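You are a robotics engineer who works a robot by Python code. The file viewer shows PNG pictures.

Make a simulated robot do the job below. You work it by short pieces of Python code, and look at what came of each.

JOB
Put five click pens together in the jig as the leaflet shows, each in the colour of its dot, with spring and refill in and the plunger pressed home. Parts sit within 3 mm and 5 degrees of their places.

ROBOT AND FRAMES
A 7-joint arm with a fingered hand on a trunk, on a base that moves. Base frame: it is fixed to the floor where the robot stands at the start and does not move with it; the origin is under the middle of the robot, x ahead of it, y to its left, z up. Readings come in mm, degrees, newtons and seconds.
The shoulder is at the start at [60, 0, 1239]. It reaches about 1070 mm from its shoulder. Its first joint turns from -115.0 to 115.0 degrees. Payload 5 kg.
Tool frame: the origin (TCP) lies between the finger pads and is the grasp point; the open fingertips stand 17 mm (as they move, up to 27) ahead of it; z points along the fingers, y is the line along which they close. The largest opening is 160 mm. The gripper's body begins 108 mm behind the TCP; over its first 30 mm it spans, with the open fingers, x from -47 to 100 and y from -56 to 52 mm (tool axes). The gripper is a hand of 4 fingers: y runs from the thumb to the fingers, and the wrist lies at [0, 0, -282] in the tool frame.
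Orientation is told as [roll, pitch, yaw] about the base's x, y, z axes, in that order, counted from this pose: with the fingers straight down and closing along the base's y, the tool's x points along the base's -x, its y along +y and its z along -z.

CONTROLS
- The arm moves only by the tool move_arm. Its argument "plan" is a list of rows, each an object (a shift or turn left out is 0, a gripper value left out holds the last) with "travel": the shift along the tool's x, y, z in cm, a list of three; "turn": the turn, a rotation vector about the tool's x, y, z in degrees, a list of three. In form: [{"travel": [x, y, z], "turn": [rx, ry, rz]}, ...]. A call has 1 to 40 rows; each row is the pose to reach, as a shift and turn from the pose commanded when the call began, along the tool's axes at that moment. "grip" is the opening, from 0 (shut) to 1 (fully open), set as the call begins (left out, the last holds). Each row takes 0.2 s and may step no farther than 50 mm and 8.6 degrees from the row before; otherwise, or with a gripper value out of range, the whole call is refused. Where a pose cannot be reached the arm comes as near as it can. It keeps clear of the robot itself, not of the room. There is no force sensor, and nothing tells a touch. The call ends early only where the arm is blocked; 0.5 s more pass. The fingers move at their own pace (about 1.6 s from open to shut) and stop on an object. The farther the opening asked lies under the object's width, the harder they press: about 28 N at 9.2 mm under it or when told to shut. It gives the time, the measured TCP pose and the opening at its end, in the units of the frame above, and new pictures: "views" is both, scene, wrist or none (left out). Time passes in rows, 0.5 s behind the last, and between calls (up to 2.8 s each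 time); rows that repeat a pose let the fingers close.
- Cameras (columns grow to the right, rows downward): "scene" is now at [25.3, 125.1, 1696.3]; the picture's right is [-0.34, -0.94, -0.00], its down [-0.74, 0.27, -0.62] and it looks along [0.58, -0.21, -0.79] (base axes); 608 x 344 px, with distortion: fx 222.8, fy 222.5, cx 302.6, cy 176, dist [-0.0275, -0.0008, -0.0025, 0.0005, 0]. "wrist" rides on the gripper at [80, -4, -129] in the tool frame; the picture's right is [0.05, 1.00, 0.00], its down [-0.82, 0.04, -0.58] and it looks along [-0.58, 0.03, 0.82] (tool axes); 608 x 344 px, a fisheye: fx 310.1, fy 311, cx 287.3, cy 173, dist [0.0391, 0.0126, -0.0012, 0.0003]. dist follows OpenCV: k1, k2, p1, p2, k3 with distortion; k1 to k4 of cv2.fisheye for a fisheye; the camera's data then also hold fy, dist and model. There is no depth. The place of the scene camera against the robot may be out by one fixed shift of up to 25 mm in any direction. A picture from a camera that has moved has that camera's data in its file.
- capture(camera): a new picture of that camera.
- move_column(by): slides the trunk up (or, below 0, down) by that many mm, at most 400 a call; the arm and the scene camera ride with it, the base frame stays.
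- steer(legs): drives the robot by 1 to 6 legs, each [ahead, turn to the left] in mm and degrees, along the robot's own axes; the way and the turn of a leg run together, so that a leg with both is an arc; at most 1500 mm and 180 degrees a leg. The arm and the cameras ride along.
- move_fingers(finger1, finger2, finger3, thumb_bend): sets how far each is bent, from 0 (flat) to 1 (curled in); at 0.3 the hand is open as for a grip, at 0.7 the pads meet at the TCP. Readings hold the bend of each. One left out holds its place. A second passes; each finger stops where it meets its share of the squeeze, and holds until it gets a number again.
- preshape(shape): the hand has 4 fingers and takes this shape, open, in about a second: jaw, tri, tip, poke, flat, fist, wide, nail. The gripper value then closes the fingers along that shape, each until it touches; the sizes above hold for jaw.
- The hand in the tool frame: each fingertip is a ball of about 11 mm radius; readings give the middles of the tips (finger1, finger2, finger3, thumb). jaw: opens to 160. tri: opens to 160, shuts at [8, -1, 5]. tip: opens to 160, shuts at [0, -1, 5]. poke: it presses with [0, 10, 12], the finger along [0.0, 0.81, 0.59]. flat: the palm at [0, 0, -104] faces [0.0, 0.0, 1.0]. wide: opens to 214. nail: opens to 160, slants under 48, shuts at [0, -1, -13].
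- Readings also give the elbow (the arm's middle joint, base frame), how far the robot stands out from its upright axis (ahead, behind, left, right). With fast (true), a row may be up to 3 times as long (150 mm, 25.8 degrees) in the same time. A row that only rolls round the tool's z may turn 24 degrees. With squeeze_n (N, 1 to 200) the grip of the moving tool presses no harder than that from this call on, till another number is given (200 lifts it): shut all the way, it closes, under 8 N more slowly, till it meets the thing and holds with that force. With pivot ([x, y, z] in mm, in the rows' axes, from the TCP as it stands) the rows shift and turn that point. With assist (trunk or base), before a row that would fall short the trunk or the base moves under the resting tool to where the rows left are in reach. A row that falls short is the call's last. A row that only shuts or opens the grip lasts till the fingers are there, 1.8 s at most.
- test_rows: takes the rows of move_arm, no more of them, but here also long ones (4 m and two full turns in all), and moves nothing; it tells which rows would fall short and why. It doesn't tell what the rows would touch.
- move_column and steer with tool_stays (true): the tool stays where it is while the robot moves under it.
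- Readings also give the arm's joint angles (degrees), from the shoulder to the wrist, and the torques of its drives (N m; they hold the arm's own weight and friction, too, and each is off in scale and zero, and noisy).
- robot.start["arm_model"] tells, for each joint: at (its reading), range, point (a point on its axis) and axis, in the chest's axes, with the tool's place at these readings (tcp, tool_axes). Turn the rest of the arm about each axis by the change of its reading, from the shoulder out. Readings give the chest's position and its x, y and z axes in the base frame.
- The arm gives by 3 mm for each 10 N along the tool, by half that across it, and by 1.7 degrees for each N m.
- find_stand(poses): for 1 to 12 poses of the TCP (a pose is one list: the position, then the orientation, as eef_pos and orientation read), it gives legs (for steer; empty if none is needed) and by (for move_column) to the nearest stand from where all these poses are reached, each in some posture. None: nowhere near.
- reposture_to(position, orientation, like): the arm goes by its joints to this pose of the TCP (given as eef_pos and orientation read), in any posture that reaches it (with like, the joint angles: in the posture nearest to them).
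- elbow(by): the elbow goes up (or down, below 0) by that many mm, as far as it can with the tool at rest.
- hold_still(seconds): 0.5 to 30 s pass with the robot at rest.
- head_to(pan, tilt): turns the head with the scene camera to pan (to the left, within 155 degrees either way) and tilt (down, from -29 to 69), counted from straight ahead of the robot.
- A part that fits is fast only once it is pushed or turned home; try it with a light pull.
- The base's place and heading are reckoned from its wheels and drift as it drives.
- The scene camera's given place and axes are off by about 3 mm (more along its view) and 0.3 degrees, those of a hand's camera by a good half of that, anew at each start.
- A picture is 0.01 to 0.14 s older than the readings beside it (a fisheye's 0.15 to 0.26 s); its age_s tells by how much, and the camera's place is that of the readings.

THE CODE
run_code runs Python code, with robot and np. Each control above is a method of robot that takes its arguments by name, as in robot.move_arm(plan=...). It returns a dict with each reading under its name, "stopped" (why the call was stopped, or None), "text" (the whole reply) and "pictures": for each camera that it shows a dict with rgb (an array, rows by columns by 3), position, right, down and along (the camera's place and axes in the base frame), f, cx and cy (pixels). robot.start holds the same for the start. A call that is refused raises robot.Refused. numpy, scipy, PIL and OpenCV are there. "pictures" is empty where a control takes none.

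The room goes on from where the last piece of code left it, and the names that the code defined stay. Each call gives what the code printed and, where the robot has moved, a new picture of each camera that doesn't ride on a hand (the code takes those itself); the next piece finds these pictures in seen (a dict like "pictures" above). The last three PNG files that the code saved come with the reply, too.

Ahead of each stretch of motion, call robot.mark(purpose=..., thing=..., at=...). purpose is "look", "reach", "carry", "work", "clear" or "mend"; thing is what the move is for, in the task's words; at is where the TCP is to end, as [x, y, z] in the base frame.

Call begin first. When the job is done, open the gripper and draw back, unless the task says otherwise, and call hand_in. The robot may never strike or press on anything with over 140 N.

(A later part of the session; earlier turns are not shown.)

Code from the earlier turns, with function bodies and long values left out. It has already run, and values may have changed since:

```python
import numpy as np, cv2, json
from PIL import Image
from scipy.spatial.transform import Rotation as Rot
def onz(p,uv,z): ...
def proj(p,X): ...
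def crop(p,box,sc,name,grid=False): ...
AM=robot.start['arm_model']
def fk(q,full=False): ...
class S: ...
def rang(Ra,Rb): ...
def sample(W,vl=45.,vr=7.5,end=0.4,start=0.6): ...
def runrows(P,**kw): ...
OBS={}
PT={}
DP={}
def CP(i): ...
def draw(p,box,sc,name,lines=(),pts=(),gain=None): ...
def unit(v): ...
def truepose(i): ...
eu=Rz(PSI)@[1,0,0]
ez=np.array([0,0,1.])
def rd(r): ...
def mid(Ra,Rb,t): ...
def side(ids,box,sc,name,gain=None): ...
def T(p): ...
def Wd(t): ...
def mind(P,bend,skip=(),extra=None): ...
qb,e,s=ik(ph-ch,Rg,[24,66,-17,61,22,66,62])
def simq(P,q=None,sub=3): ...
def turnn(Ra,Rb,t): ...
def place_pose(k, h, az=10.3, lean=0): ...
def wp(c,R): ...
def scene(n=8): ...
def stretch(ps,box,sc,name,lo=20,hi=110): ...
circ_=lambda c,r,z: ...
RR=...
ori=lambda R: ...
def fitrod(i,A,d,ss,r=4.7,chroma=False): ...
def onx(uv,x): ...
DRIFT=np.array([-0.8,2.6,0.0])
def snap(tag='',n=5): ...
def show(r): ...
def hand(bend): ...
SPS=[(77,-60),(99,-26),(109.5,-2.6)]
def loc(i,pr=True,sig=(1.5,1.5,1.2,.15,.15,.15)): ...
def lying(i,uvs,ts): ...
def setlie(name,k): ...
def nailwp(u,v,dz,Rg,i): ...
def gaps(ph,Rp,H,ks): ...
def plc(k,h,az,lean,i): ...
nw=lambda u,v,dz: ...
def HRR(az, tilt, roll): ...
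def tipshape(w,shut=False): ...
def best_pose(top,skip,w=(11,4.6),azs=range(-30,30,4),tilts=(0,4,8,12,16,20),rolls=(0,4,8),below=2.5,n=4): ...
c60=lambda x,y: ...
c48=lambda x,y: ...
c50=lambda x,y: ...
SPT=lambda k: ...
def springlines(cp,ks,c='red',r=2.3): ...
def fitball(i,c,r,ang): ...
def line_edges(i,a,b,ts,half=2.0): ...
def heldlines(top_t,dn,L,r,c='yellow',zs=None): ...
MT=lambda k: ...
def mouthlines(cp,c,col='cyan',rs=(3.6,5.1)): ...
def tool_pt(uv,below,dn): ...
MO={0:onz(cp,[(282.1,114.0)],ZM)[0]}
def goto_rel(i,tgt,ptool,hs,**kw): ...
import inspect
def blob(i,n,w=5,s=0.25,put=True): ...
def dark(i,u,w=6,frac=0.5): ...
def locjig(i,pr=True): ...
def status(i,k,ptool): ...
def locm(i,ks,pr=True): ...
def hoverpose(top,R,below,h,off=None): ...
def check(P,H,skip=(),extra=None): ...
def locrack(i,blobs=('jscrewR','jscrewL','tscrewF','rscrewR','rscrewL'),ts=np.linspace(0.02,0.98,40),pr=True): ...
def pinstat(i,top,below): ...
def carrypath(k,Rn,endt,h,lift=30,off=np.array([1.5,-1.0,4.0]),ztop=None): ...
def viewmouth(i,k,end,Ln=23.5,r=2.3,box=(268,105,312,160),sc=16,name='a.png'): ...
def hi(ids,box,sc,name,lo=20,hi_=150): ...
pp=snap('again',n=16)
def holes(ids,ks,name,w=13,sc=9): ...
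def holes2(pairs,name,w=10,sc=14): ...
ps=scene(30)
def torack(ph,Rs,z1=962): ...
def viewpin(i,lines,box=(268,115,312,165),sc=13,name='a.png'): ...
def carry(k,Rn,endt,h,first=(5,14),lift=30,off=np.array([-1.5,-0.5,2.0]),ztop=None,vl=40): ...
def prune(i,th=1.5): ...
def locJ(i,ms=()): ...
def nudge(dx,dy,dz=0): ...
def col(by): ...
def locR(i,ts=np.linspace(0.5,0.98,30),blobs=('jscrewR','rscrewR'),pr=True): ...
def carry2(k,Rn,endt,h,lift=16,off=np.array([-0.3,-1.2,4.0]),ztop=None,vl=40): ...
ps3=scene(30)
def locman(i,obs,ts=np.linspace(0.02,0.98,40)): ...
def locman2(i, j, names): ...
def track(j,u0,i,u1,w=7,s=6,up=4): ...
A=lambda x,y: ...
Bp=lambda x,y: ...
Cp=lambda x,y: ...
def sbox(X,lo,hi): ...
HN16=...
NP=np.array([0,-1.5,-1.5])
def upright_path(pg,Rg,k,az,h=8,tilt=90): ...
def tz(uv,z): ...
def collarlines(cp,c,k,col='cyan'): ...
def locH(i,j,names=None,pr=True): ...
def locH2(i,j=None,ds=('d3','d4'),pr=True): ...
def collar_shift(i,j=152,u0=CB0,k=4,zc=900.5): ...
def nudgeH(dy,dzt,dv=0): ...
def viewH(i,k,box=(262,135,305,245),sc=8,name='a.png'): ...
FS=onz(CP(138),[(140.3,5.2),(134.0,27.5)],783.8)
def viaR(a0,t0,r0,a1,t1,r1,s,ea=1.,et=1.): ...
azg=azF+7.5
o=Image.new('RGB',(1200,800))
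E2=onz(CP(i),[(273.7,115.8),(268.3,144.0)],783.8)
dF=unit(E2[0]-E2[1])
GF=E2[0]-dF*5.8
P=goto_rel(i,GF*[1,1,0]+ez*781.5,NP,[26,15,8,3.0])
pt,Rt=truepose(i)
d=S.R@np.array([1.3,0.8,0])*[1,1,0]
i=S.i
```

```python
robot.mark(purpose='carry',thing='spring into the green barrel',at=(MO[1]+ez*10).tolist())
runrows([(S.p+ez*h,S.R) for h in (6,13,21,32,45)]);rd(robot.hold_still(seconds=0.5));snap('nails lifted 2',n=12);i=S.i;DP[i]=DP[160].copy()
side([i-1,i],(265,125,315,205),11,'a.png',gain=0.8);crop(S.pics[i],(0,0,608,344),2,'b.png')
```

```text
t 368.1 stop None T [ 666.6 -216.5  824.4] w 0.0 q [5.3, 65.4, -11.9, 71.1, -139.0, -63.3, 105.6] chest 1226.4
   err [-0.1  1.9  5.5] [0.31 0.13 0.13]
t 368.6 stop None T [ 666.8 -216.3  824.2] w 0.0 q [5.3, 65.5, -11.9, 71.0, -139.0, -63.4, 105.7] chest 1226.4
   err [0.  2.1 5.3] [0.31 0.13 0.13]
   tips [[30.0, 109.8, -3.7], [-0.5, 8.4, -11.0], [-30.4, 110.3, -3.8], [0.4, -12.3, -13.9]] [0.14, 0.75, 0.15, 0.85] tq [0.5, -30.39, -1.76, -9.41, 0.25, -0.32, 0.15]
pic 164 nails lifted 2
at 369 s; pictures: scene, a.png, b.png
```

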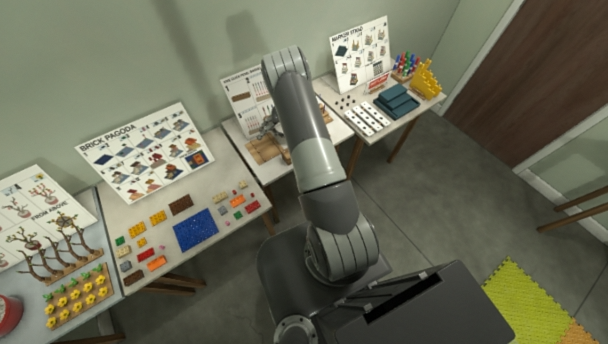

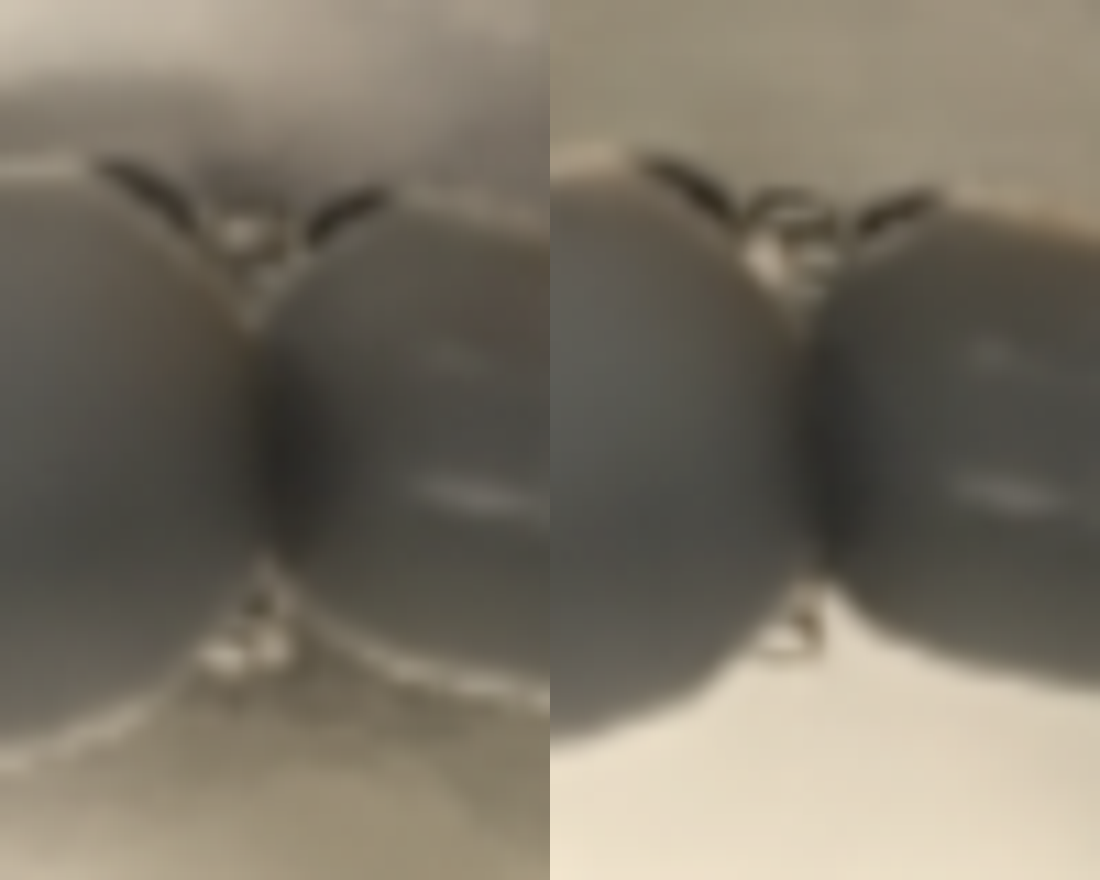

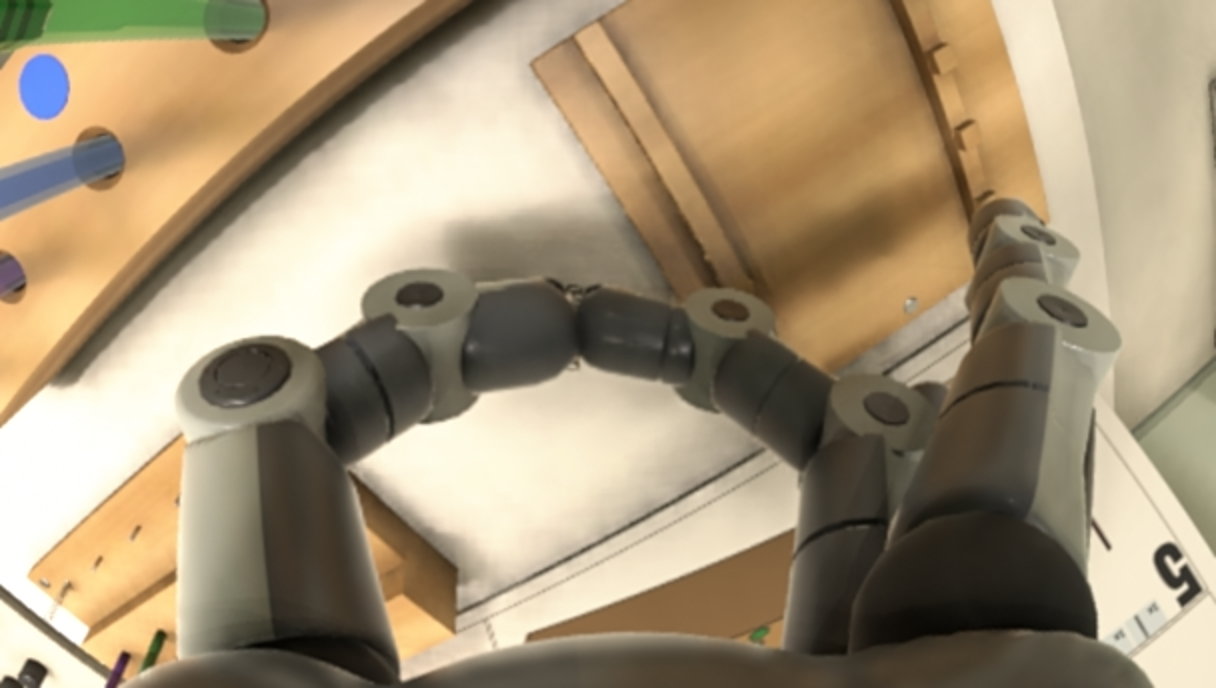

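```python
pt,Rt=truepose(163);print(((onz(CP(163),[(286.7,146),(286.4,184.2)],783.8)-pt)@Rt).round(1))
SE=tz((286.0,182.3),-5.3);print(SE,tz((286.5,145),-2.5))
HNd={'b':[.3]*4,'f1':SPS,'f3':SPS,'f2':[(58.5,-52),(33.5,-18.3),(8.4,-11.6)],'th':[(-58.5,-52),(-36.5,-20.4),(-12.4,-14.5)]}
Rh=HRR(10,90,0);pe=MO[1]+ez*10-Rh@SE-np.array([1.5,0.5,2.5]);a=T(pe);b=T(S.p)
W=[(S.p+ez*70,S.R)]
for s,(fu,fv,z) in list(zip((.15,.35,.55,.75,.92),((0.05,.08,1003),(.25,.25,1020),(.55,.5,1010),(.85,.8,985),(1,.97,955))))[::-1]:
    W.append((Wd([a[0]+(b[0]-a[0])*fu,a[1]+(b[1]-a[1])*fv,z]),viaR(10,90,0,azg,9,-6,s,1.25,1.8)))
W+=[(pe+ez*22,Rh),(pe,Rh)]
P=sample(W,vl=38,vr=7.5,end=0.25);check(P,HNd);print(simq(P).round())
```

```text
[[  4.   -2.1  -1. ]
 [-16.9  -1.2  -4.2]]
[-14.82  -1.46  -5.3 ] [ 5.43 -2.25 -2.5 ]
q range [   4.   34.  -17.   72. -139. -108.  106.] [ 50.  68.  13. 133. -19. -64. 159.] max step [ 3.8  6.9  4.2  4.6 10.7  8.8  7.2]
28 rows; nearest: [(-0.9, 'bar3', 'f3tip', 27), (9.9, 'bar4', 'f3tip', 27), (15.5, 'bar1', 'thtip', 27), (16.3, 'bar0', 'thmid', 27)]
every row is in reach
[[   5.   63.  -12.   72. -139.  -65.  106.]
 [   5.   59.  -12.   73. -139.  -68.  108.]
 [   4.   55.  -13.   75. -138.  -71.  113.]
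 [   4.   52.  -14.   76. -136.  -73.  121.]
 [   4.   51.  -15.   76. -135.  -74.  127.]
 [   4.   50.  -16.   77. -133.  -74.  133.]
 [   4.   49.  -17.   78. -131.  -75.  138.]
 [   5.   48.  -17.   80. -129.  -75.  143.]
 [   6.   47.  -17.   81. -126.  -76.  148.]
 [   7.   46.  -17.   83. -124.  -76.  152.]
 [   8.   44.  -17.   85. -121.  -75.  155.]
 [  10.   43.  -17.   88. -118.  -74.  157.]
 [  12.   41.  -17.   92. -115.  -73.  158.]
 [  14.   40.  -16.   95. -111.  -71.  159.]
 [  16.   38.  -15.   99. -106.  -69.  157.]
 [  19.   37.  -14.  104. -101.  -67.  155.]
 [  21.   35.  -13.  108.  -95.  -66.  152.]
 [  24.   34.  -11.  113.  -88.  -64.  148.]
 [  27.   34.   -9.  118.  -79.  -64.  142.]
 [  30.   35.   -7.  122.  -70.  -65.  136.]
 [  33.   36.   -5.  126.  -59.  -68.  129.]
 [  36.   39.   -2.  129.  -48.  -74.  122.]
 [  39.   43.    1.  132.  -38.  -81.  117.]
 [  43.   48.    5.  133.  -30.  -90.  113.]
 [  47.   55.    9.  133.  -23.  -98.  110.]
 [  50.   62.   13.  131.  -19. -105.  107.]
 [  50.   66.   13.  129.  -19. -108.  106.]
 [  50.   68.   13.  128.  -19. -108.  106.]]
at 369 s; pictures: scene
```

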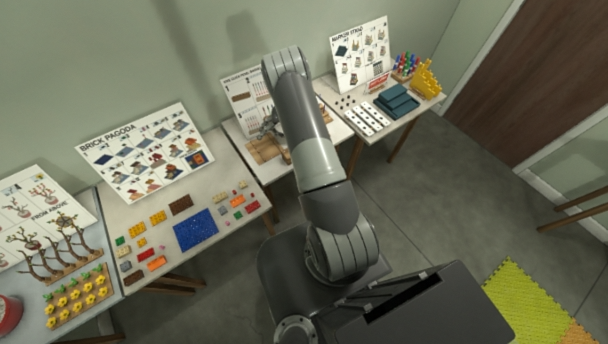

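```python
pe=MO[3]+ez*10-Rh@SE-np.array([1.5,0.5,2.5]);a=T(pe);b=T(S.p)
W=[(S.p+ez*70,S.R)]
for s,(fu,fv,z) in list(zip((.15,.35,.55,.75,.92),((0.05,.08,1003),(.25,.25,1020),(.55,.5,1010),(.85,.8,985),(1,.97,955))))[::-1]:
    W.append((Wd([a[0]+(b[0]-a[0])*fu,a[1]+(b[1]-a[1])*fv,z]),viaR(10,90,0,azg,9,-6,s,1.25,1.8)))
W+=[(pe+ez*22,Rh),(pe,Rh)]
P=sample(W,vl=38,vr=7.5,end=0.25);check(P,HNd);assert mind(P,HNd)>10
robot.mark(purpose='carry',thing='spring into the purple barrel',at=(pe-ez*15).tolist())
runrows(P);rd(robot.hold_still(seconds=0.6));snap('level over purple 2',n=12);i=S.i;locH(i,151,pr=False);locH2(i,None,ds=('d2','d3'))
pt,Rt=truepose(i);print('mouth - end in tool',(MO[3]-pt)@Rt-SE)
L=sum([mouthlines(CP(i),PT[n],rs=(7.45,)) for n in ('h2','h3','h4','d2','d3','d4')],[])+mouthlines(CP(i),PT['jscrewR'],rs=(2.9,))
draw(S.pics[i],(150,90,450,340),4,'b.png',lines=L,pts=[(proj(CP(i),PT['rf%dt'%k]),'red') for k in range(5)])
viewH(i,3,box=(262,135,312,245),sc=9)
```

```text
q range [   4.   39.  -17.   72. -139. -100.  106.] [ 57.  67.  11. 122. -31. -65. 160.] max step [3.6 5.8 3.8 4.1 9.2 6.7 7.2]
28 rows; nearest: [(15.7, 'bar3', 'thtip', 27), (17.2, 'bar2', 'thmid', 27), (17.5, 'bar4', 'f2mid', 27), (28.7, 'bar1', 'cam', 0)]
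every row is in reach
t 374.6 stop None T [ 570.6 -332.2  954.1] w 0.0 q [57.4, 67.1, 11.6, 117.0, -31.9, -98.5, 112.1] chest 1226.9
   err [ 1.3 -0.7  4. ] [0.09 0.18 0.3 ]
t 375.2 stop None T [ 570.3 -332.   953.9] w 0.0 q [57.4, 67.0, 11.6, 117.1, -31.9, -98.4, 112.1] chest 1226.8
   err [ 1.  -0.6  3.8] [0.1  0.28 0.3 ]
   tips [[30.3, 100.4, 1.8], [0.2, 7.2, -11.1], [-29.6, 100.1, 1.6], [-0.2, -12.4, -13.5]] [0.23, 0.75, 0.22, 0.86] tq [0.7, -24.19, 3.54, -1.97, -0.37, -1.62, 0.04]
pic 165 level over purple 2
loc 165 [ 0.69 -1.26  0.19 -0.07 -0.    0.06] sd [0.28 0.31 0.37] res {'jscrewR': [0.4, 0.1], 'd2': [-0.0, -0.2], 'h2': [0.6, -0.4], 'h3': [0.3, -0.3], 'h4': [-0.3, 0.2], 'rf0t': [0.1, 0.5], 'rf1t': [-0.4, 0.4], 'rf2t': [-0.4, 0.2], 'rf3t': [0.1, 0.1], 'rf4t': [0.0, 0.1], 'm0': [-1.3, 0.6]}
mouth - end in tool [-11.49  -0.03   0.51]
at 375 s; pictures: scene, b.png, a.png
```

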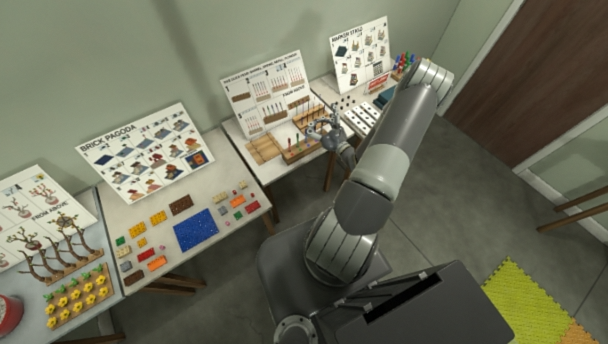

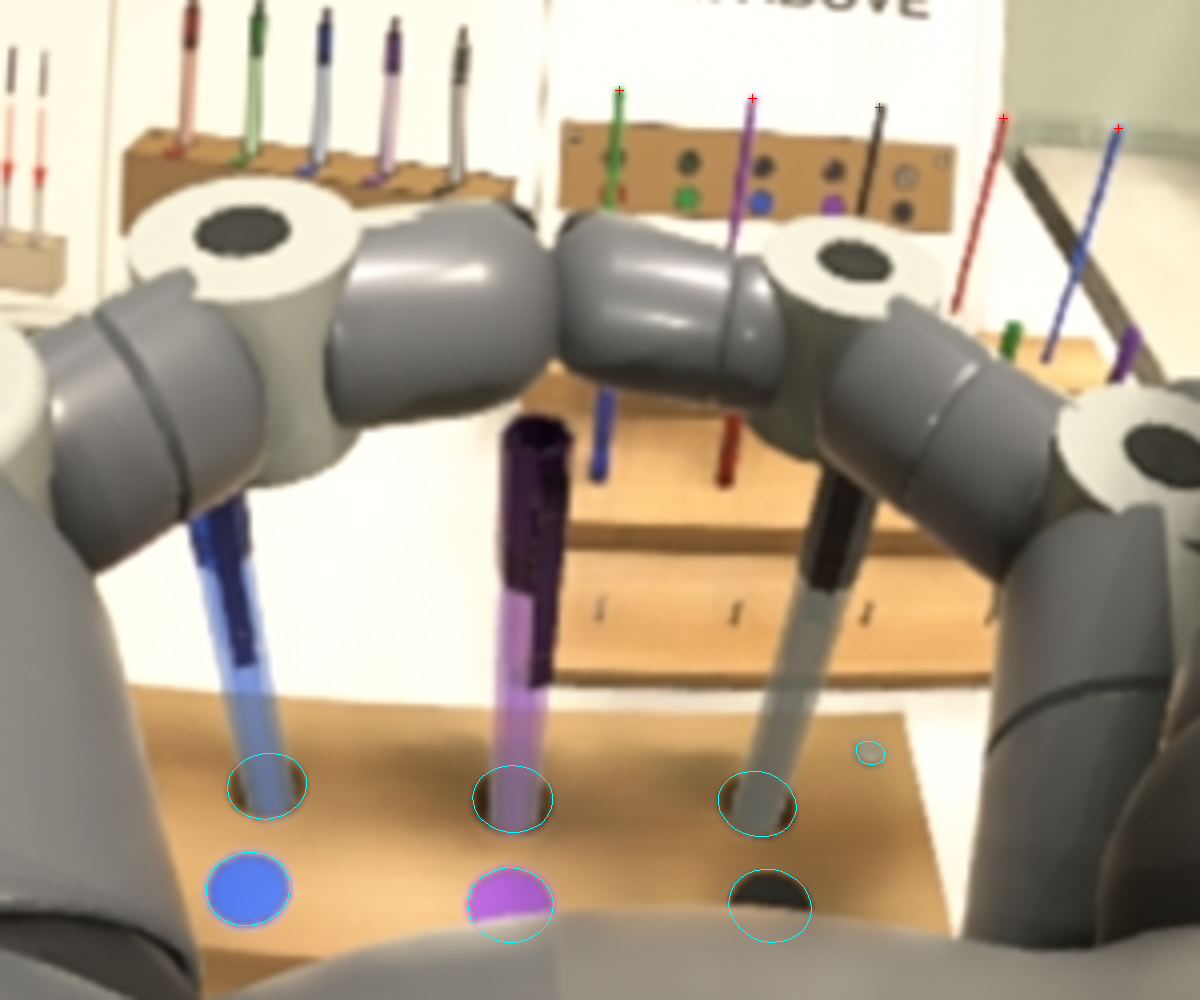

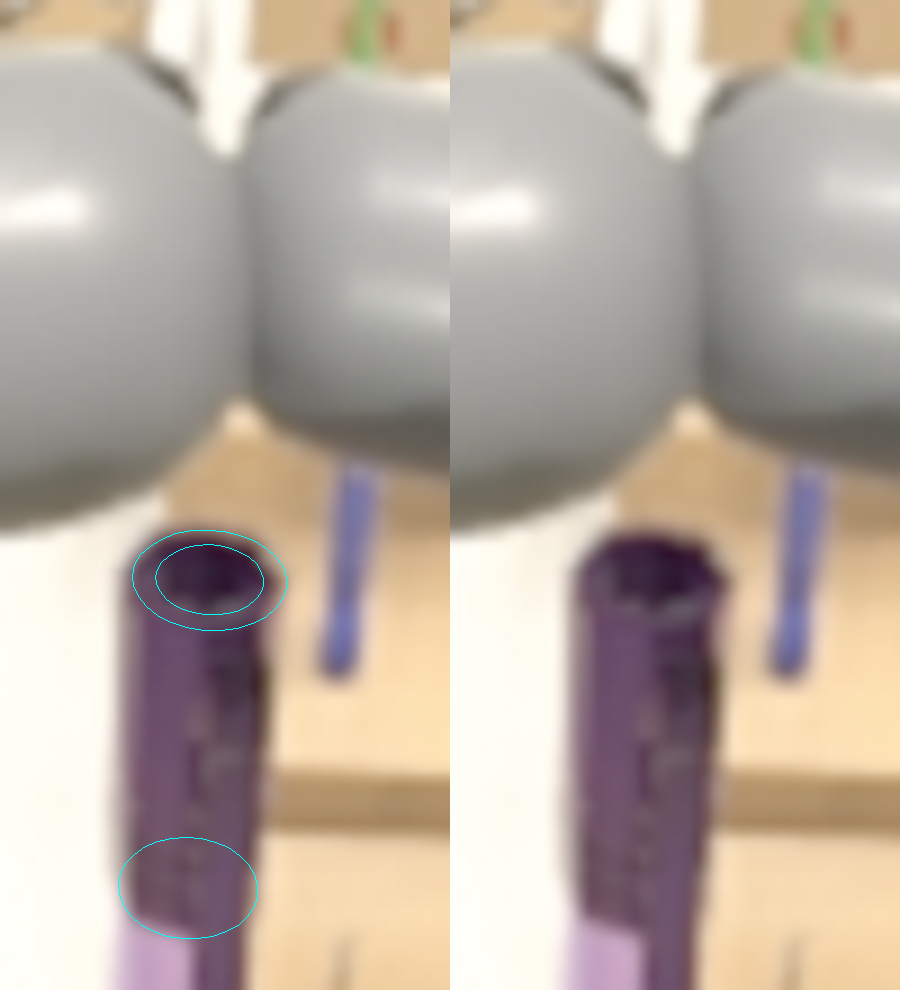

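```python
ps4=scene(40)
crop(ps4['avg'].astype(np.uint8),(220,95,370,195),8,'a.png')
snap('search',n=16);DP[S.i]=DP[165].copy();crop(S.pics[S.i],(0,100,608,344),2,'b.png')
```

```text
pic 166 search
at 375 s; pictures: a.png, b.png
```

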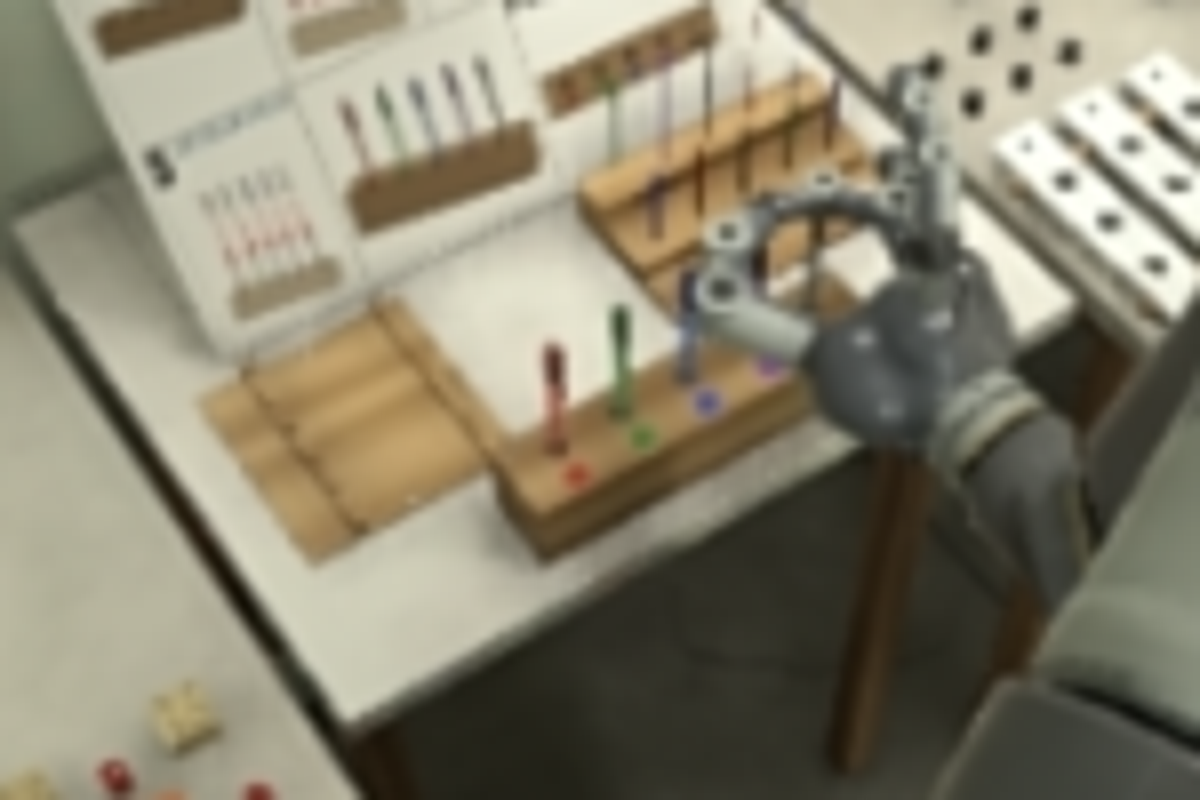

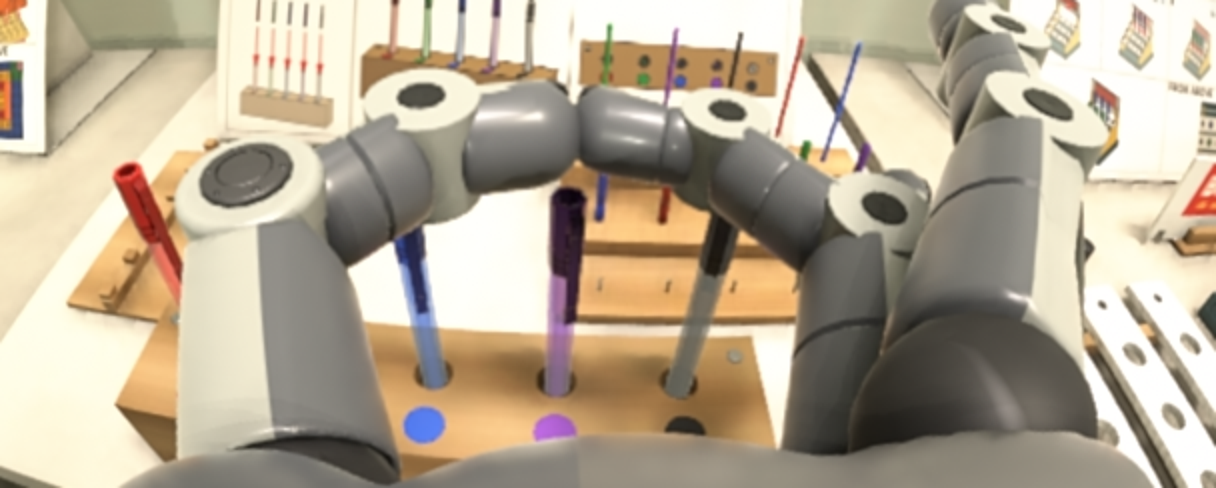

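```python
def warpdiff(pa,pb,z,box,sc,name,gain=10,off=(1.9,2.3)):
    xs,ys=np.meshgrid(np.arange(608),np.arange(344));uv=np.c_[xs.ravel(),ys.ravel()]+np.array(off)
    X=onz(pb,uv,z);ua=(proj(pa,X)-off).reshape(344,608,2).astype(np.float32)
    A=cv2.remap(pa['avg'].astype(np.float32),ua[...,0],ua[...,1],cv2.INTER_CUBIC);B=pb['avg'].astype(np.float32)
    d=np.log(B.mean(2)+8)-np.log(A.mean(2)+8);d=d-cv2.medianBlur(d,5)
    crop(np.clip(128+d*128*gain,0,255).astype(np.uint8),box,sc,name)
warpdiff(ps3,ps4,784,(200,90,380,210),6.5,'a.png',gain=8)
warpdiff(ps3,ps4,2,(180,130,480,344),4,'b.png',gain=12)
warpdiff(ps,ps4,2,(180,130,480,344),4,'c.png',gain=12)
```

```text
at 375 s; pictures: a.png, b.png, c.png
```

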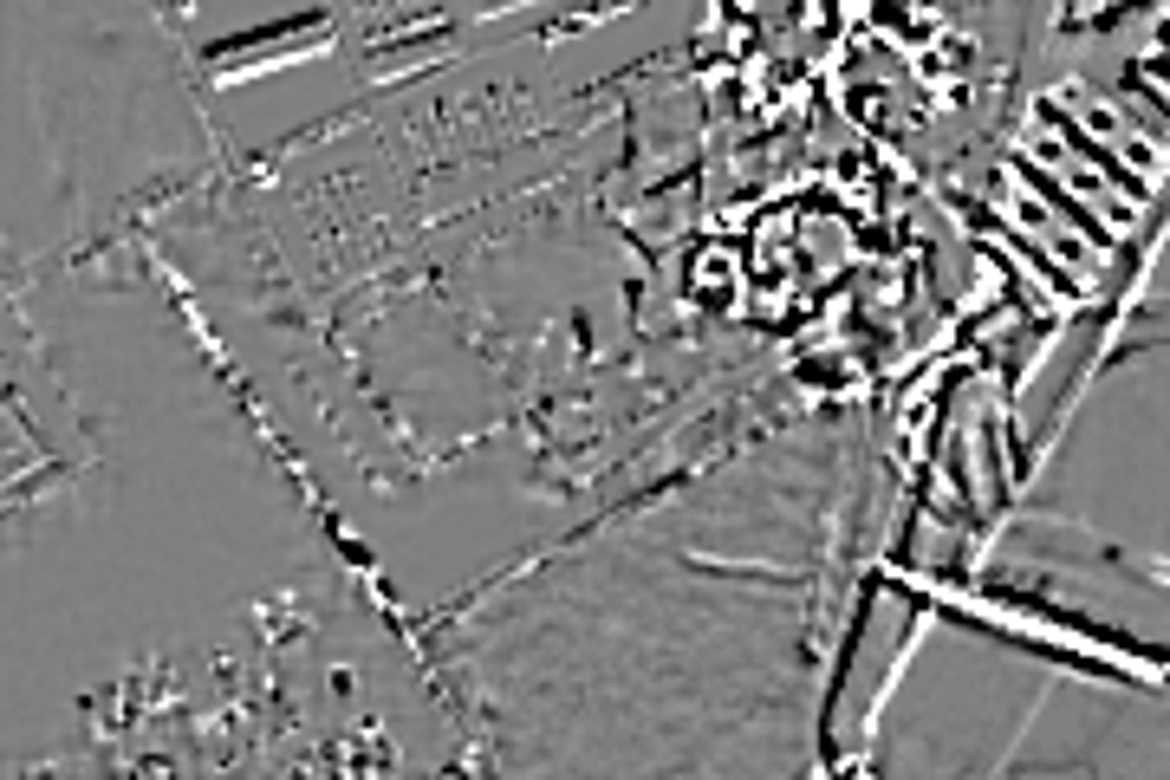

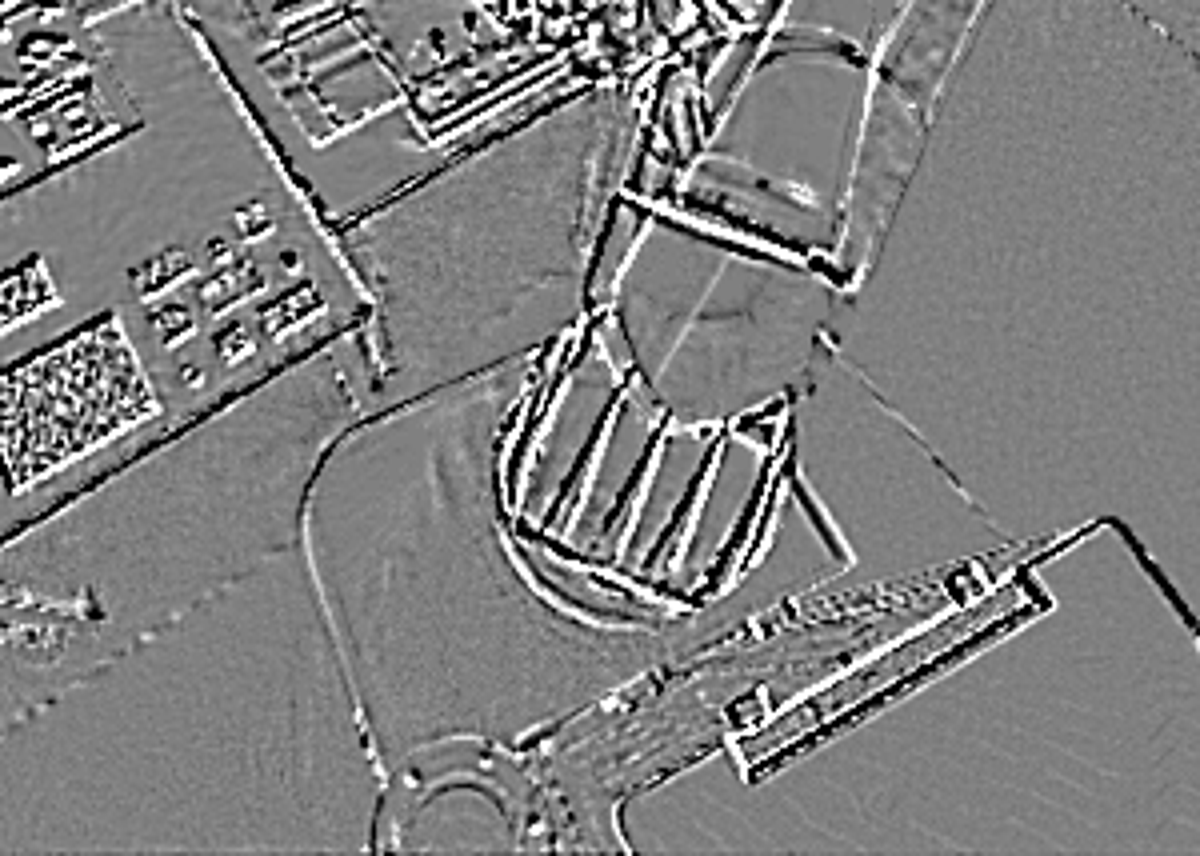

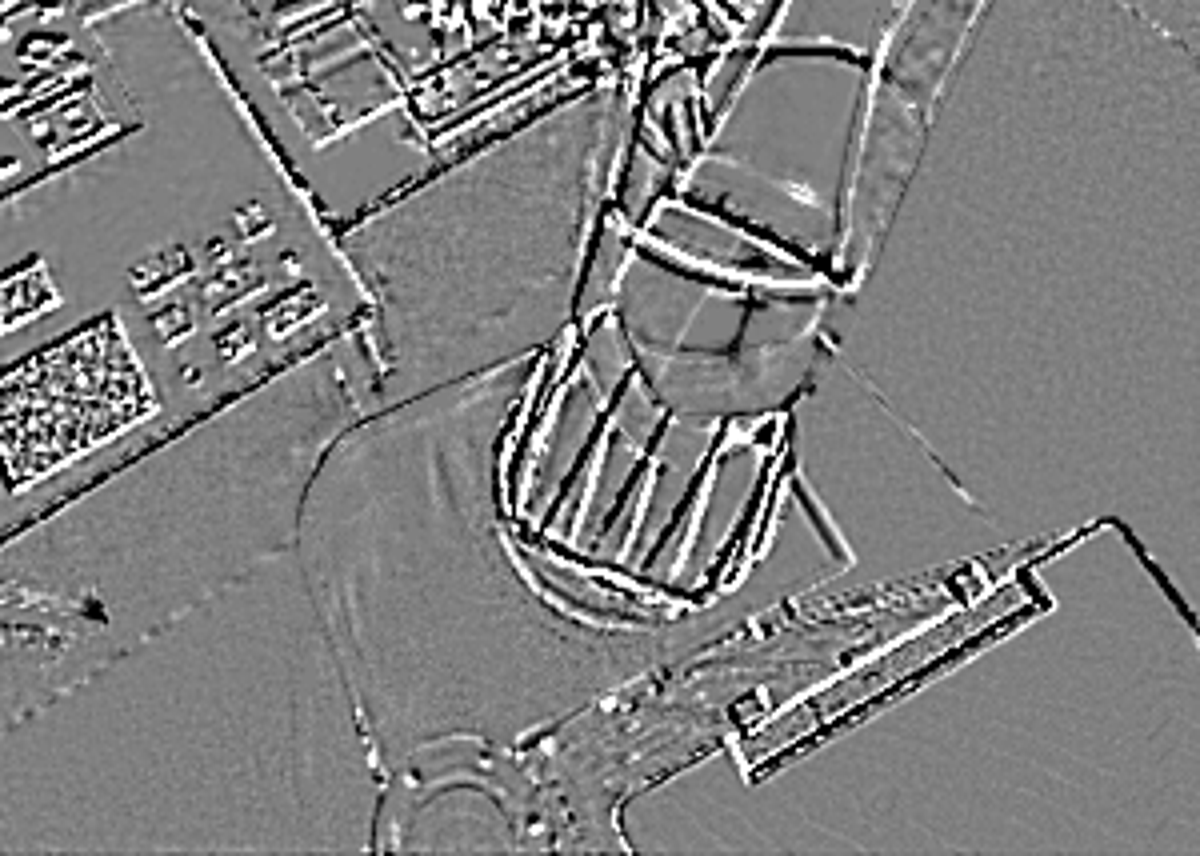

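```python
Rv=HRR(-5,6,-4.4);pe=Wd([625,-300,965]);a=T(S.p);b=T(pe)
W=[(S.p+ez*22,S.R)]+[(Wd([a[0]+(b[0]-a[0])*f,a[1]+(b[1]-a[1])*f,z]),mid(S.R,Rv,s)) for f,z,s in ((.15,1000,.2),(.55,1005,.55),(.9,982,.88))]+[(pe,Rv)]
P=sample(W,vl=40,vr=7.5);check(P,HNd);print(simq(P).round())
robot.mark(purpose='mend',thing='lost spring',at=pe.tolist())
```

```text
q range [  -7.   29.  -33.   92. -137.  -97.  113.] [ 57.  62.  12. 129. -30. -10. 251.] max step [21.8  8.1 22.6  6.2 41.4 13.5 38.9]
14 rows; nearest: [(24.2, 'bar3', 'thtip', 0), (25.1, 'bar2', 'thmid', 0), (25.7, 'bar4', 'f2mid', 0), (48.7, 'bar1', 'thmid', 0)]
every row is in reach
[[  57.   62.   12.  120.  -32.  -97.  113.]
 [  54.   54.   10.  125.  -30.  -89.  113.]
 [  50.   48.    8.  128.  -30.  -80.  114.]
 [  46.   42.    7.  129.  -31.  -69.  115.]
 [  42.   37.    5.  129.  -33.  -58.  116.]
 [  38.   33.    4.  128.  -37.  -46.  119.]
 [  35.   31.    5.  126.  -44.  -33.  123.]
 [  35.   29.    9.  122.  -58.  -19.  132.]
 [  34.   30.   11.  118.  -99.  -10.  171.]
 [  12.   31.  -11.  113. -121.  -19.  206.]
 [   1.   35.  -23.  107. -130.  -29.  226.]
 [  -5.   40.  -30.  101. -135.  -39.  239.]
 [  -7.   44.  -32.   96. -136.  -46.  247.]
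 [  -7.   46.  -33.   92. -137.  -51.  251.]]
at 375 s; pictures: scene
```

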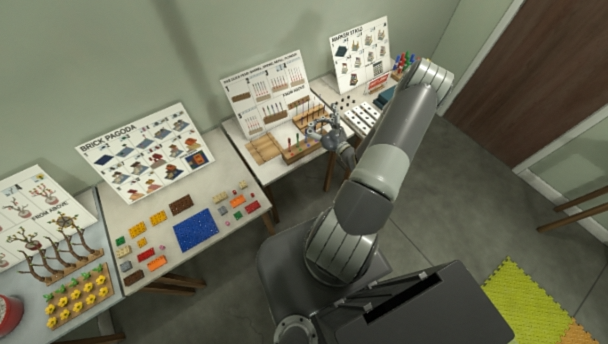

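```python
print(DRIFT)
def qpath(q0,q1,n=20):
    ch=np.array(S.last['chest position']);qn=np.array(S.last['joint angles'],float);pp,RR=fk(qn);e0=S.p-(pp+ch);dR=S.R@RR.T
    return [(lambda f:(f[0]+ch+e0,dR@f[1]))(fk(q0+(q1-q0)*t)) for t in np.linspace(0,1,n)]
P1=sample([(S.p+ez*35-eu*5,S.R)]);q0=simq(P1)[-1]
p0,R0_=S.p.copy(),S.R.copy()
ch=np.array(S.last['chest position'])
def solveq(p,R,seed):
    q=np.array(seed,float);qn=np.array(S.last['joint angles'],float);pp,RR=fk(qn);e0=S.p-(pp+ch);dR=S.R@RR.T;p=p-e0-ch;R=dR.T@R
    for k in range(60):
        pp,RR,ax,pt=fk(q,True);e=np.r_[(p-pp)/300,Rot.from_matrix(R@RR.T).as_rotvec()]
        J=np.vstack([np.cross(ax,pp-pt).T/300,ax.T]);q=q+0.5*np.degrees(J.T@np.linalg.solve(J@J.T+1e-4*np.eye(6),e))
    return q
pe=Wd([625,-300,975]);q1=solveq(pe,Rv,[45,48,40,95,-62,55,105]);print(q0.round(),q1.round())
PP=qpath(q0,q1,12);print([T(p).round().tolist() for p,R in PP]);print(mind(PP,HNd))
```

```text
[-0.8  2.6  0. ]
[ 58.  62.  12. 121. -32. -98. 113.] [ -84.  -40. -142.  106. -102.   68.  -30.]
[[569.0, -313.0, 983.0], [583.0, -283.0, 1106.0], [599.0, -233.0, 1215.0], [607.0, -170.0, 1300.0], [603.0, -110.0, 1355.0], [587.0, -67.0, 1384.0], [565.0, -54.0, 1392.0], [543.0, -74.0, 1377.0], [531.0, -127.0, 1335.0], [541.0, -200.0, 1254.0], [576.0, -267.0, 1132.0], [625.0, -300.0, 975.0]]
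33.576006394380514
at 375 s; pictures: none, as the robot has not moved
```

```python
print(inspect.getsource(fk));print(AM.keys() if isinstance(AM,dict) else type(AM))
js=AM['joints'] if isinstance(AM,dict) and 'joints' in AM else AM
q0=np.array([j['at'] for j in js],float);print(q0)
pp,RR=fk(np.array(S.last['joint angles'],float));print(pp+np.array(S.last['chest position']),S.last['eef_pos'],rang(RR,S.R))
qa=simq(P1)[-1];qb=solveq(pe,Rv,[45,48,40,95,-62,55,105]);print(qa.round(),qb.round())
PP=qpath(qa,qb,12);print([T(p).round().tolist() for p,R in PP]);print(mind(PP,HNd))
```

```text
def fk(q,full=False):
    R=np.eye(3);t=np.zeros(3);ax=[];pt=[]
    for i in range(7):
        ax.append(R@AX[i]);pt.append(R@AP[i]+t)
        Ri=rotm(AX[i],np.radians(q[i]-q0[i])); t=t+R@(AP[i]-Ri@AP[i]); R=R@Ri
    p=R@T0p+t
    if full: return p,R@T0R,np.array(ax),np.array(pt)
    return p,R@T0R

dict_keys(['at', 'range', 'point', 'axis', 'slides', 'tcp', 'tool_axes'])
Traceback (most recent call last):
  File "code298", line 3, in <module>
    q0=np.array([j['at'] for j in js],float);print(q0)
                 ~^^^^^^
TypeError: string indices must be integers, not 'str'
at 375 s; pictures: none, as the robot has not moved
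```

```python
q0=np.array(AM['at'],float);print(q0)
pp,RR=fk(np.array(S.last['joint angles'],float));print(pp+np.array(S.last['chest position']),S.last['eef_pos'],rang(RR,S.R))
qa=simq(P1)[-1];qb=solveq(pe,Rv,[45,48,40,95,-62,55,105]);print(qa.round(),qb.round())
PP=qpath(qa,qb,12);print([T(p).round().tolist() for p,R in PP]);print(mind(PP,HNd))
```

```text
[ 75.52  35.92 -19.47  87.07  -6.07  69.61 152.51]
[ 619.68 -228.45  952.88] [621.3, -227.3, 953.9] 0.38328229520097423
[ 58.  62.  12. 121. -32. -98. 113.] [ 45.  49.  42.  92. -62.  59.  94.]
[[564.0, -331.0, 985.0], [595.0, -338.0, 963.0], [621.0, -341.0, 942.0], [642.0, -341.0, 924.0], [657.0, -341.0, 911.0], [666.0, -339.0, 901.0], [670.0, -336.0, 898.0], [669.0, -333.0, 900.0], [663.0, -329.0, 909.0], [654.0, -322.0, 925.0], [641.0, -313.0, 947.0], [625.0, -300.0, 975.0]]
-0.053697197320943246
at 375 s; pictures: none, as the robot has not moved
```

```python
def qpath2(qa,qb,bump,n=10):
    ch=np.array(S.last['chest position']);qn=np.array(S.last['joint angles'],float);pp,RR=fk(qn);e0=S.p-(pp+ch);dR=S.R@RR.T;out=[]
    for t in np.linspace(0,1,n):
        q=qa+(qb-qa)*t+np.array(bump)*np.sin(np.pi*t);f=fk(q);out.append((f[0]+ch+e0,dR@f[1]))
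    return out
PP=qpath2(qa,qb,[0,-11,0,3,0,0,0],9);print([T(p).round().tolist() for p,R in PP])
P=sample([(S.p+ez*18-eu*2,S.R)]+PP[:-1]+[(pe,Rv)],vl=40,vr=7.5);check(P,HNd);print(simq(P).round())
```

```text
[[564.0, -331.0, 985.0], [609.0, -347.0, 989.0], [643.0, -357.0, 993.0], [666.0, -360.0, 995.0], [678.0, -360.0, 993.0], [678.0, -354.0, 987.0], [668.0, -343.0, 979.0], [649.0, -325.0, 973.0], [625.0, -300.0, 975.0]]
q range [ -11.   39.  -38.   92. -132.  -98.  113.] [ 58.  63.  12. 120. -32. -17. 250.] max step [13.7  5.6 15.1  3.1 30.8 12.  35.2]
14 rows; nearest: [(24.8, 'bar3', 'thtip', 0), (25.8, 'bar2', 'thmid', 0), (26.4, 'bar4', 'f2mid', 0), (49.5, 'bar1', 'thmid', 0)]
every row is in reach
[[  58.   63.   12.  120.  -32.  -98.  113.]
 [  53.   57.   11.  120.  -32.  -89.  115.]
 [  48.   52.    8.  118.  -33.  -77.  117.]
 [  42.   48.    5.  116.  -35.  -65.  118.]
 [  37.   44.    3.  113.  -39.  -53.  121.]
 [  33.   42.    1.  111.  -46.  -42.  124.]
 [  30.   40.    1.  109.  -56.  -30.  131.]
 [  29.   39.    4.  106.  -74.  -18.  145.]
 [  21.   39.   -3.  104. -105.  -17.  180.]
 [   7.   40.  -19.  101. -118.  -25.  205.]
 [  -2.   43.  -28.   98. -125.  -33.  223.]
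 [  -7.   45.  -34.   96. -129.  -42.  236.]
 [  -9.   46.  -36.   94. -131.  -49.  244.]
 [ -11.   47.  -38.   92. -132.  -53.  250.]]
at 375 s; pictures: scene
```

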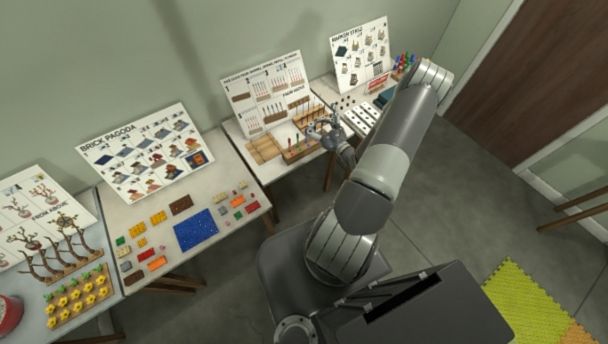

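```python
a=T(S.p);best=[]
for dv in (-40,-70,-100,-130):
    for azm in (10,25,40):
        for um in (590,620):
            pe=Wd([625,-330,975]);b=T(pe)
            W=[(S.p+ez*22,S.R),(Wd([a[0]+(um-a[0])*.4,a[1]+dv*.5,1005]),HRR(10+(azm-10)*.7,68,0)),(Wd([um,a[1]+dv,1005]),HRR(azm,42,-2)),(Wd([(um+b[0])/2,b[1]+dv*.55,990]),HRR(-5+(azm+5)*.5,19,-4)),(pe,Rv)]
            P=sample(W,vl=40,vr=7.5);Q=simq(P,sub=2);st=np.abs(np.diff(Q,axis=0)).max();best.append((round(st),dv,azm,um,len(P),Q[-1].round().tolist()))
for x in sorted(best): print(x)
```

```text
(12, -130, 40, 620, 18, [-12.0, 52.0, -46.0, 89.0, -121.0, -59.0, 244.0])
(12, -100, 40, 620, 18, [-12.0, 52.0, -46.0, 89.0, -122.0, -59.0, 244.0])
(13, -130, 25, 620, 16, [-11.0, 51.0, -44.0, 89.0, -124.0, -58.0, 245.0])
(13, -130, 40, 590, 18, [-12.0, 52.0, -46.0, 89.0, -121.0, -59.0, 244.0])
(13, -100, 40, 590, 18, [-12.0, 52.0, -46.0, 89.0, -122.0, -59.0, 244.0])
(13, -70, 40, 590, 18, [-12.0, 51.0, -45.0, 89.0, -122.0, -58.0, 244.0])
(13, -70, 40, 620, 18, [-12.0, 52.0, -45.0, 89.0, -122.0, -59.0, 244.0])
(13, -40, 40, 590, 18, [-11.0, 51.0, -45.0, 89.0, -123.0, -58.0, 244.0])
(13, -40, 40, 620, 18, [-12.0, 51.0, -45.0, 89.0, -123.0, -58.0, 244.0])
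(14, -130, 25, 590, 16, [-11.0, 51.0, -44.0, 89.0, -124.0, -58.0, 245.0])
(14, -100, 25, 590, 16, [-11.0, 51.0, -43.0, 89.0, -125.0, -58.0, 245.0])
(14, -100, 25, 620, 16, [-11.0, 51.0, -43.0, 89.0, -124.0, -58.0, 245.0])
(14, -70, 25, 620, 16, [-10.0, 50.0, -43.0, 89.0, -125.0, -57.0, 245.0])
(14, -40, 25, 620, 16, [-10.0, 50.0, -42.0, 89.0, -126.0, -57.0, 246.0])
(15, -70, 25, 590, 16, [-10.0, 50.0, -43.0, 89.0, -125.0, -57.0, 245.0])
(15, -40, 25, 590, 16, [-10.0, 50.0, -42.0, 89.0, -126.0, -57.0, 246.0])
(16, -130, 10, 620, 14, [-9.0, 49.0, -40.0, 89.0, -128.0, -56.0, 247.0])
(17, -130, 10, 590, 14, [-9.0, 49.0, -40.0, 89.0, -128.0, -56.0, 247.0])
(17, -100, 10, 590, 14, [-8.0, 49.0, -39.0, 89.0, -129.0, -56.0, 247.0])
(17, -100, 10, 620, 14, [-8.0, 49.0, -39.0, 89.0, -129.0, -56.0, 247.0])
(18, -70, 10, 620, 14, [-8.0, 49.0, -38.0, 89.0, -130.0, -55.0, 248.0])
(19, -70, 10, 590, 14, [-8.0, 49.0, -38.0, 89.0, -131.0, -55.0, 248.0])
(20, -40, 10, 620, 14, [-7.0, 48.0, -37.0, 89.0, -132.0, -55.0, 248.0])
(21, -40, 10, 590, 14, [-7.0, 48.0, -37.0, 89.0, -132.0, -55.0, 248.0])
at 375 s; pictures: none, as the robot has not moved
```

```python
best=[]
for dv in (0,-30,-60):
    for azm in (2,-5,-12,-20,-28):
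        for um in (590,620):
            pe=Wd([625,-330,975]);b=T(pe)
            W=[(S.p+ez*22,S.R),(Wd([a[0]+(um-a[0])*.4,a[1]+dv*.5,1005]),HRR(10+(azm-10)*.6,68,0)),(Wd([um,a[1]+dv,1005]),HRR(azm,42,-2)),(Wd([(um+b[0])/2,b[1]+dv*.55,990]),HRR(-5+(azm+5)*.5,19,-4)),(pe,Rv)]
            P=sample(W,vl=40,vr=7.5);Q=simq(P,sub=2);st=np.abs(np.diff(Q,axis=0)).max();best.append((round(st),dv,azm,um,len(P),Q[-1].round().tolist()))
for x in sorted(best): 
    if x[5][5]>0 and abs(x[5][4])<160: print(x)
```

```text
(15, -60, -28, 590, 16, [7.0, 43.0, -16.0, 89.0, -1.0, 50.0, 55.0])
(15, -60, -28, 620, 16, [5.0, 44.0, -20.0, 89.0, 2.0, 50.0, 52.0])
(15, -60, -20, 590, 15, [23.0, 42.0, 7.0, 89.0, -24.0, 50.0, 71.0])
(15, -60, -20, 620, 15, [21.0, 42.0, 4.0, 89.0, -21.0, 49.0, 69.0])
(15, -30, -20, 590, 15, [17.0, 42.0, -1.0, 89.0, -16.0, 49.0, 66.0])
(15, -30, -20, 620, 15, [15.0, 42.0, -4.0, 89.0, -13.0, 49.0, 63.0])
(15, -30, -12, 590, 14, [34.0, 44.0, 23.0, 89.0, -40.0, 53.0, 80.0])
(15, -30, -12, 620, 14, [32.0, 44.0, 19.0, 89.0, -37.0, 52.0, 79.0])
(15, 0, -20, 590, 15, [11.0, 43.0, -10.0, 89.0, -7.0, 49.0, 59.0])
(15, 0, -20, 620, 15, [9.0, 43.0, -13.0, 89.0, -4.0, 50.0, 57.0])
(15, 0, -12, 590, 14, [28.0, 43.0, 14.0, 89.0, -31.0, 51.0, 75.0])
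(15, 0, -12, 620, 14, [26.0, 43.0, 11.0, 89.0, -28.0, 50.0, 73.0])
(16, -60, -12, 590, 14, [40.0, 46.0, 31.0, 89.0, -49.0, 55.0, 85.0])
(16, -60, -12, 620, 14, [37.0, 45.0, 28.0, 89.0, -46.0, 54.0, 83.0])
(16, -30, -28, 590, 16, [1.0, 45.0, -26.0, 89.0, 8.0, 51.0, 48.0])
(16, -30, -28, 620, 16, [-2.0, 46.0, -29.0, 89.0, 11.0, 52.0, 45.0])
(16, 0, -5, 620, 14, [40.0, 47.0, 32.0, 89.0, -50.0, 56.0, 85.0])
(18, 0, -5, 590, 14, [42.0, 48.0, 35.0, 89.0, -54.0, 57.0, 87.0])
(20, -30, -5, 620, 14, [46.0, 50.0, 41.0, 89.0, -60.0, 60.0, 89.0])
(21, 0, -28, 590, 16, [-6.0, 48.0, -36.0, 89.0, 18.0, 54.0, 40.0])
(22, -30, -5, 590, 14, [48.0, 51.0, 45.0, 89.0, -64.0, 62.0, 91.0])
(22, 0, -28, 620, 16, [-8.0, 49.0, -39.0, 89.0, 21.0, 56.0, 38.0])
(36, -60, -5, 620, 14, [50.0, 53.0, 48.0, 89.0, -68.0, 64.0, 92.0])
at 375 s; pictures: none, as the robot has not moved
```

```python
dv,azm,um=0,-6,620;pe=Wd([625,-330,978]);b=T(pe)
W=[(S.p+ez*22,S.R),(Wd([a[0]+(um-a[0])*.4,a[1]+dv*.5,1005]),HRR(10+(azm-10)*.6,68,0)),(Wd([um,a[1]+dv,1005]),HRR(azm,42,-2)),(Wd([(um+b[0])/2,b[1]+dv*.55,990]),HRR(-5+(azm+5)*.5,19,-4)),(pe,Rv)]
P=sample(W,vl=40,vr=7.0);check(P,HNd)
runrows(P,squeeze_n=30);rd(robot.preshape(shape='tip'));rd(robot.hold_still(seconds=0.5));snap('search from above',n=20);i=S.i;DP[i]=np.array([1.8,0,1.2,0,0,0])
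crop(S.pics[i],(0,0,608,344),2,'a.png')
```

```text
q range [ 33.  31.   7.  89. -45. -97.  83.] [ 57.  62.  29. 130. -21.  54. 113.] max step [ 5.5  7.4  8.6  6.1  7.8 14.4  6.5]
15 rows; nearest: [(24.2, 'bar3', 'thtip', 0), (25.1, 'bar2', 'thmid', 0), (25.7, 'bar4', 'f2mid', 0), (48.7, 'bar1', 'thmid', 0)]
every row is in reach
t 378.6 stop None T [ 626.4 -330.   981.6] w 0.0 q [37.9, 45.2, 28.4, 89.0, -46.2, 54.8, 83.7] chest 1225.3
   err [1.4 0.2 3.6] [ 0.15  0.27 -0.05]
t 379.5 stop None T [ 626.4 -329.9  981.9] w 160.0 q [37.8, 45.1, 28.4, 89.1, -46.2, 54.6, 83.9] chest 1225.3
   err [1.4 0.3 3.9] [ 0.14  0.17 -0.05]
   tips [[29.7, 121.8, -13.5], [-0.4, 85.6, 9.3], [-30.4, 120.8, -11.1], [-0.5, -87.8, 6.1]] [0.03, 0.32, 0.04, 0.32] tq [0.57, -26.5, 5.21, -9.54, -0.16, -0.31, 0.16]
t 380.0 stop None T [ 626.5 -330.   981.9] w 159.2 q [37.9, 45.1, 28.4, 89.1, -46.2, 54.6, 83.8] chest 1225.3
   err [1.5 0.2 3.9] [ 0.14  0.17 -0.05]
   tips [[30.0, 124.4, -15.0], [0.5, 89.4, 5.9], [-30.6, 123.4, -13.8], [-0.4, -92.2, 4.2]] [0.02, 0.3, 0.02, 0.31] tq [0.29, -26.02, 4.06, -10.62, -0.32, -0.31, -0.04]
pic 167 search from above
at 380 s; pictures: scene, a.png
```

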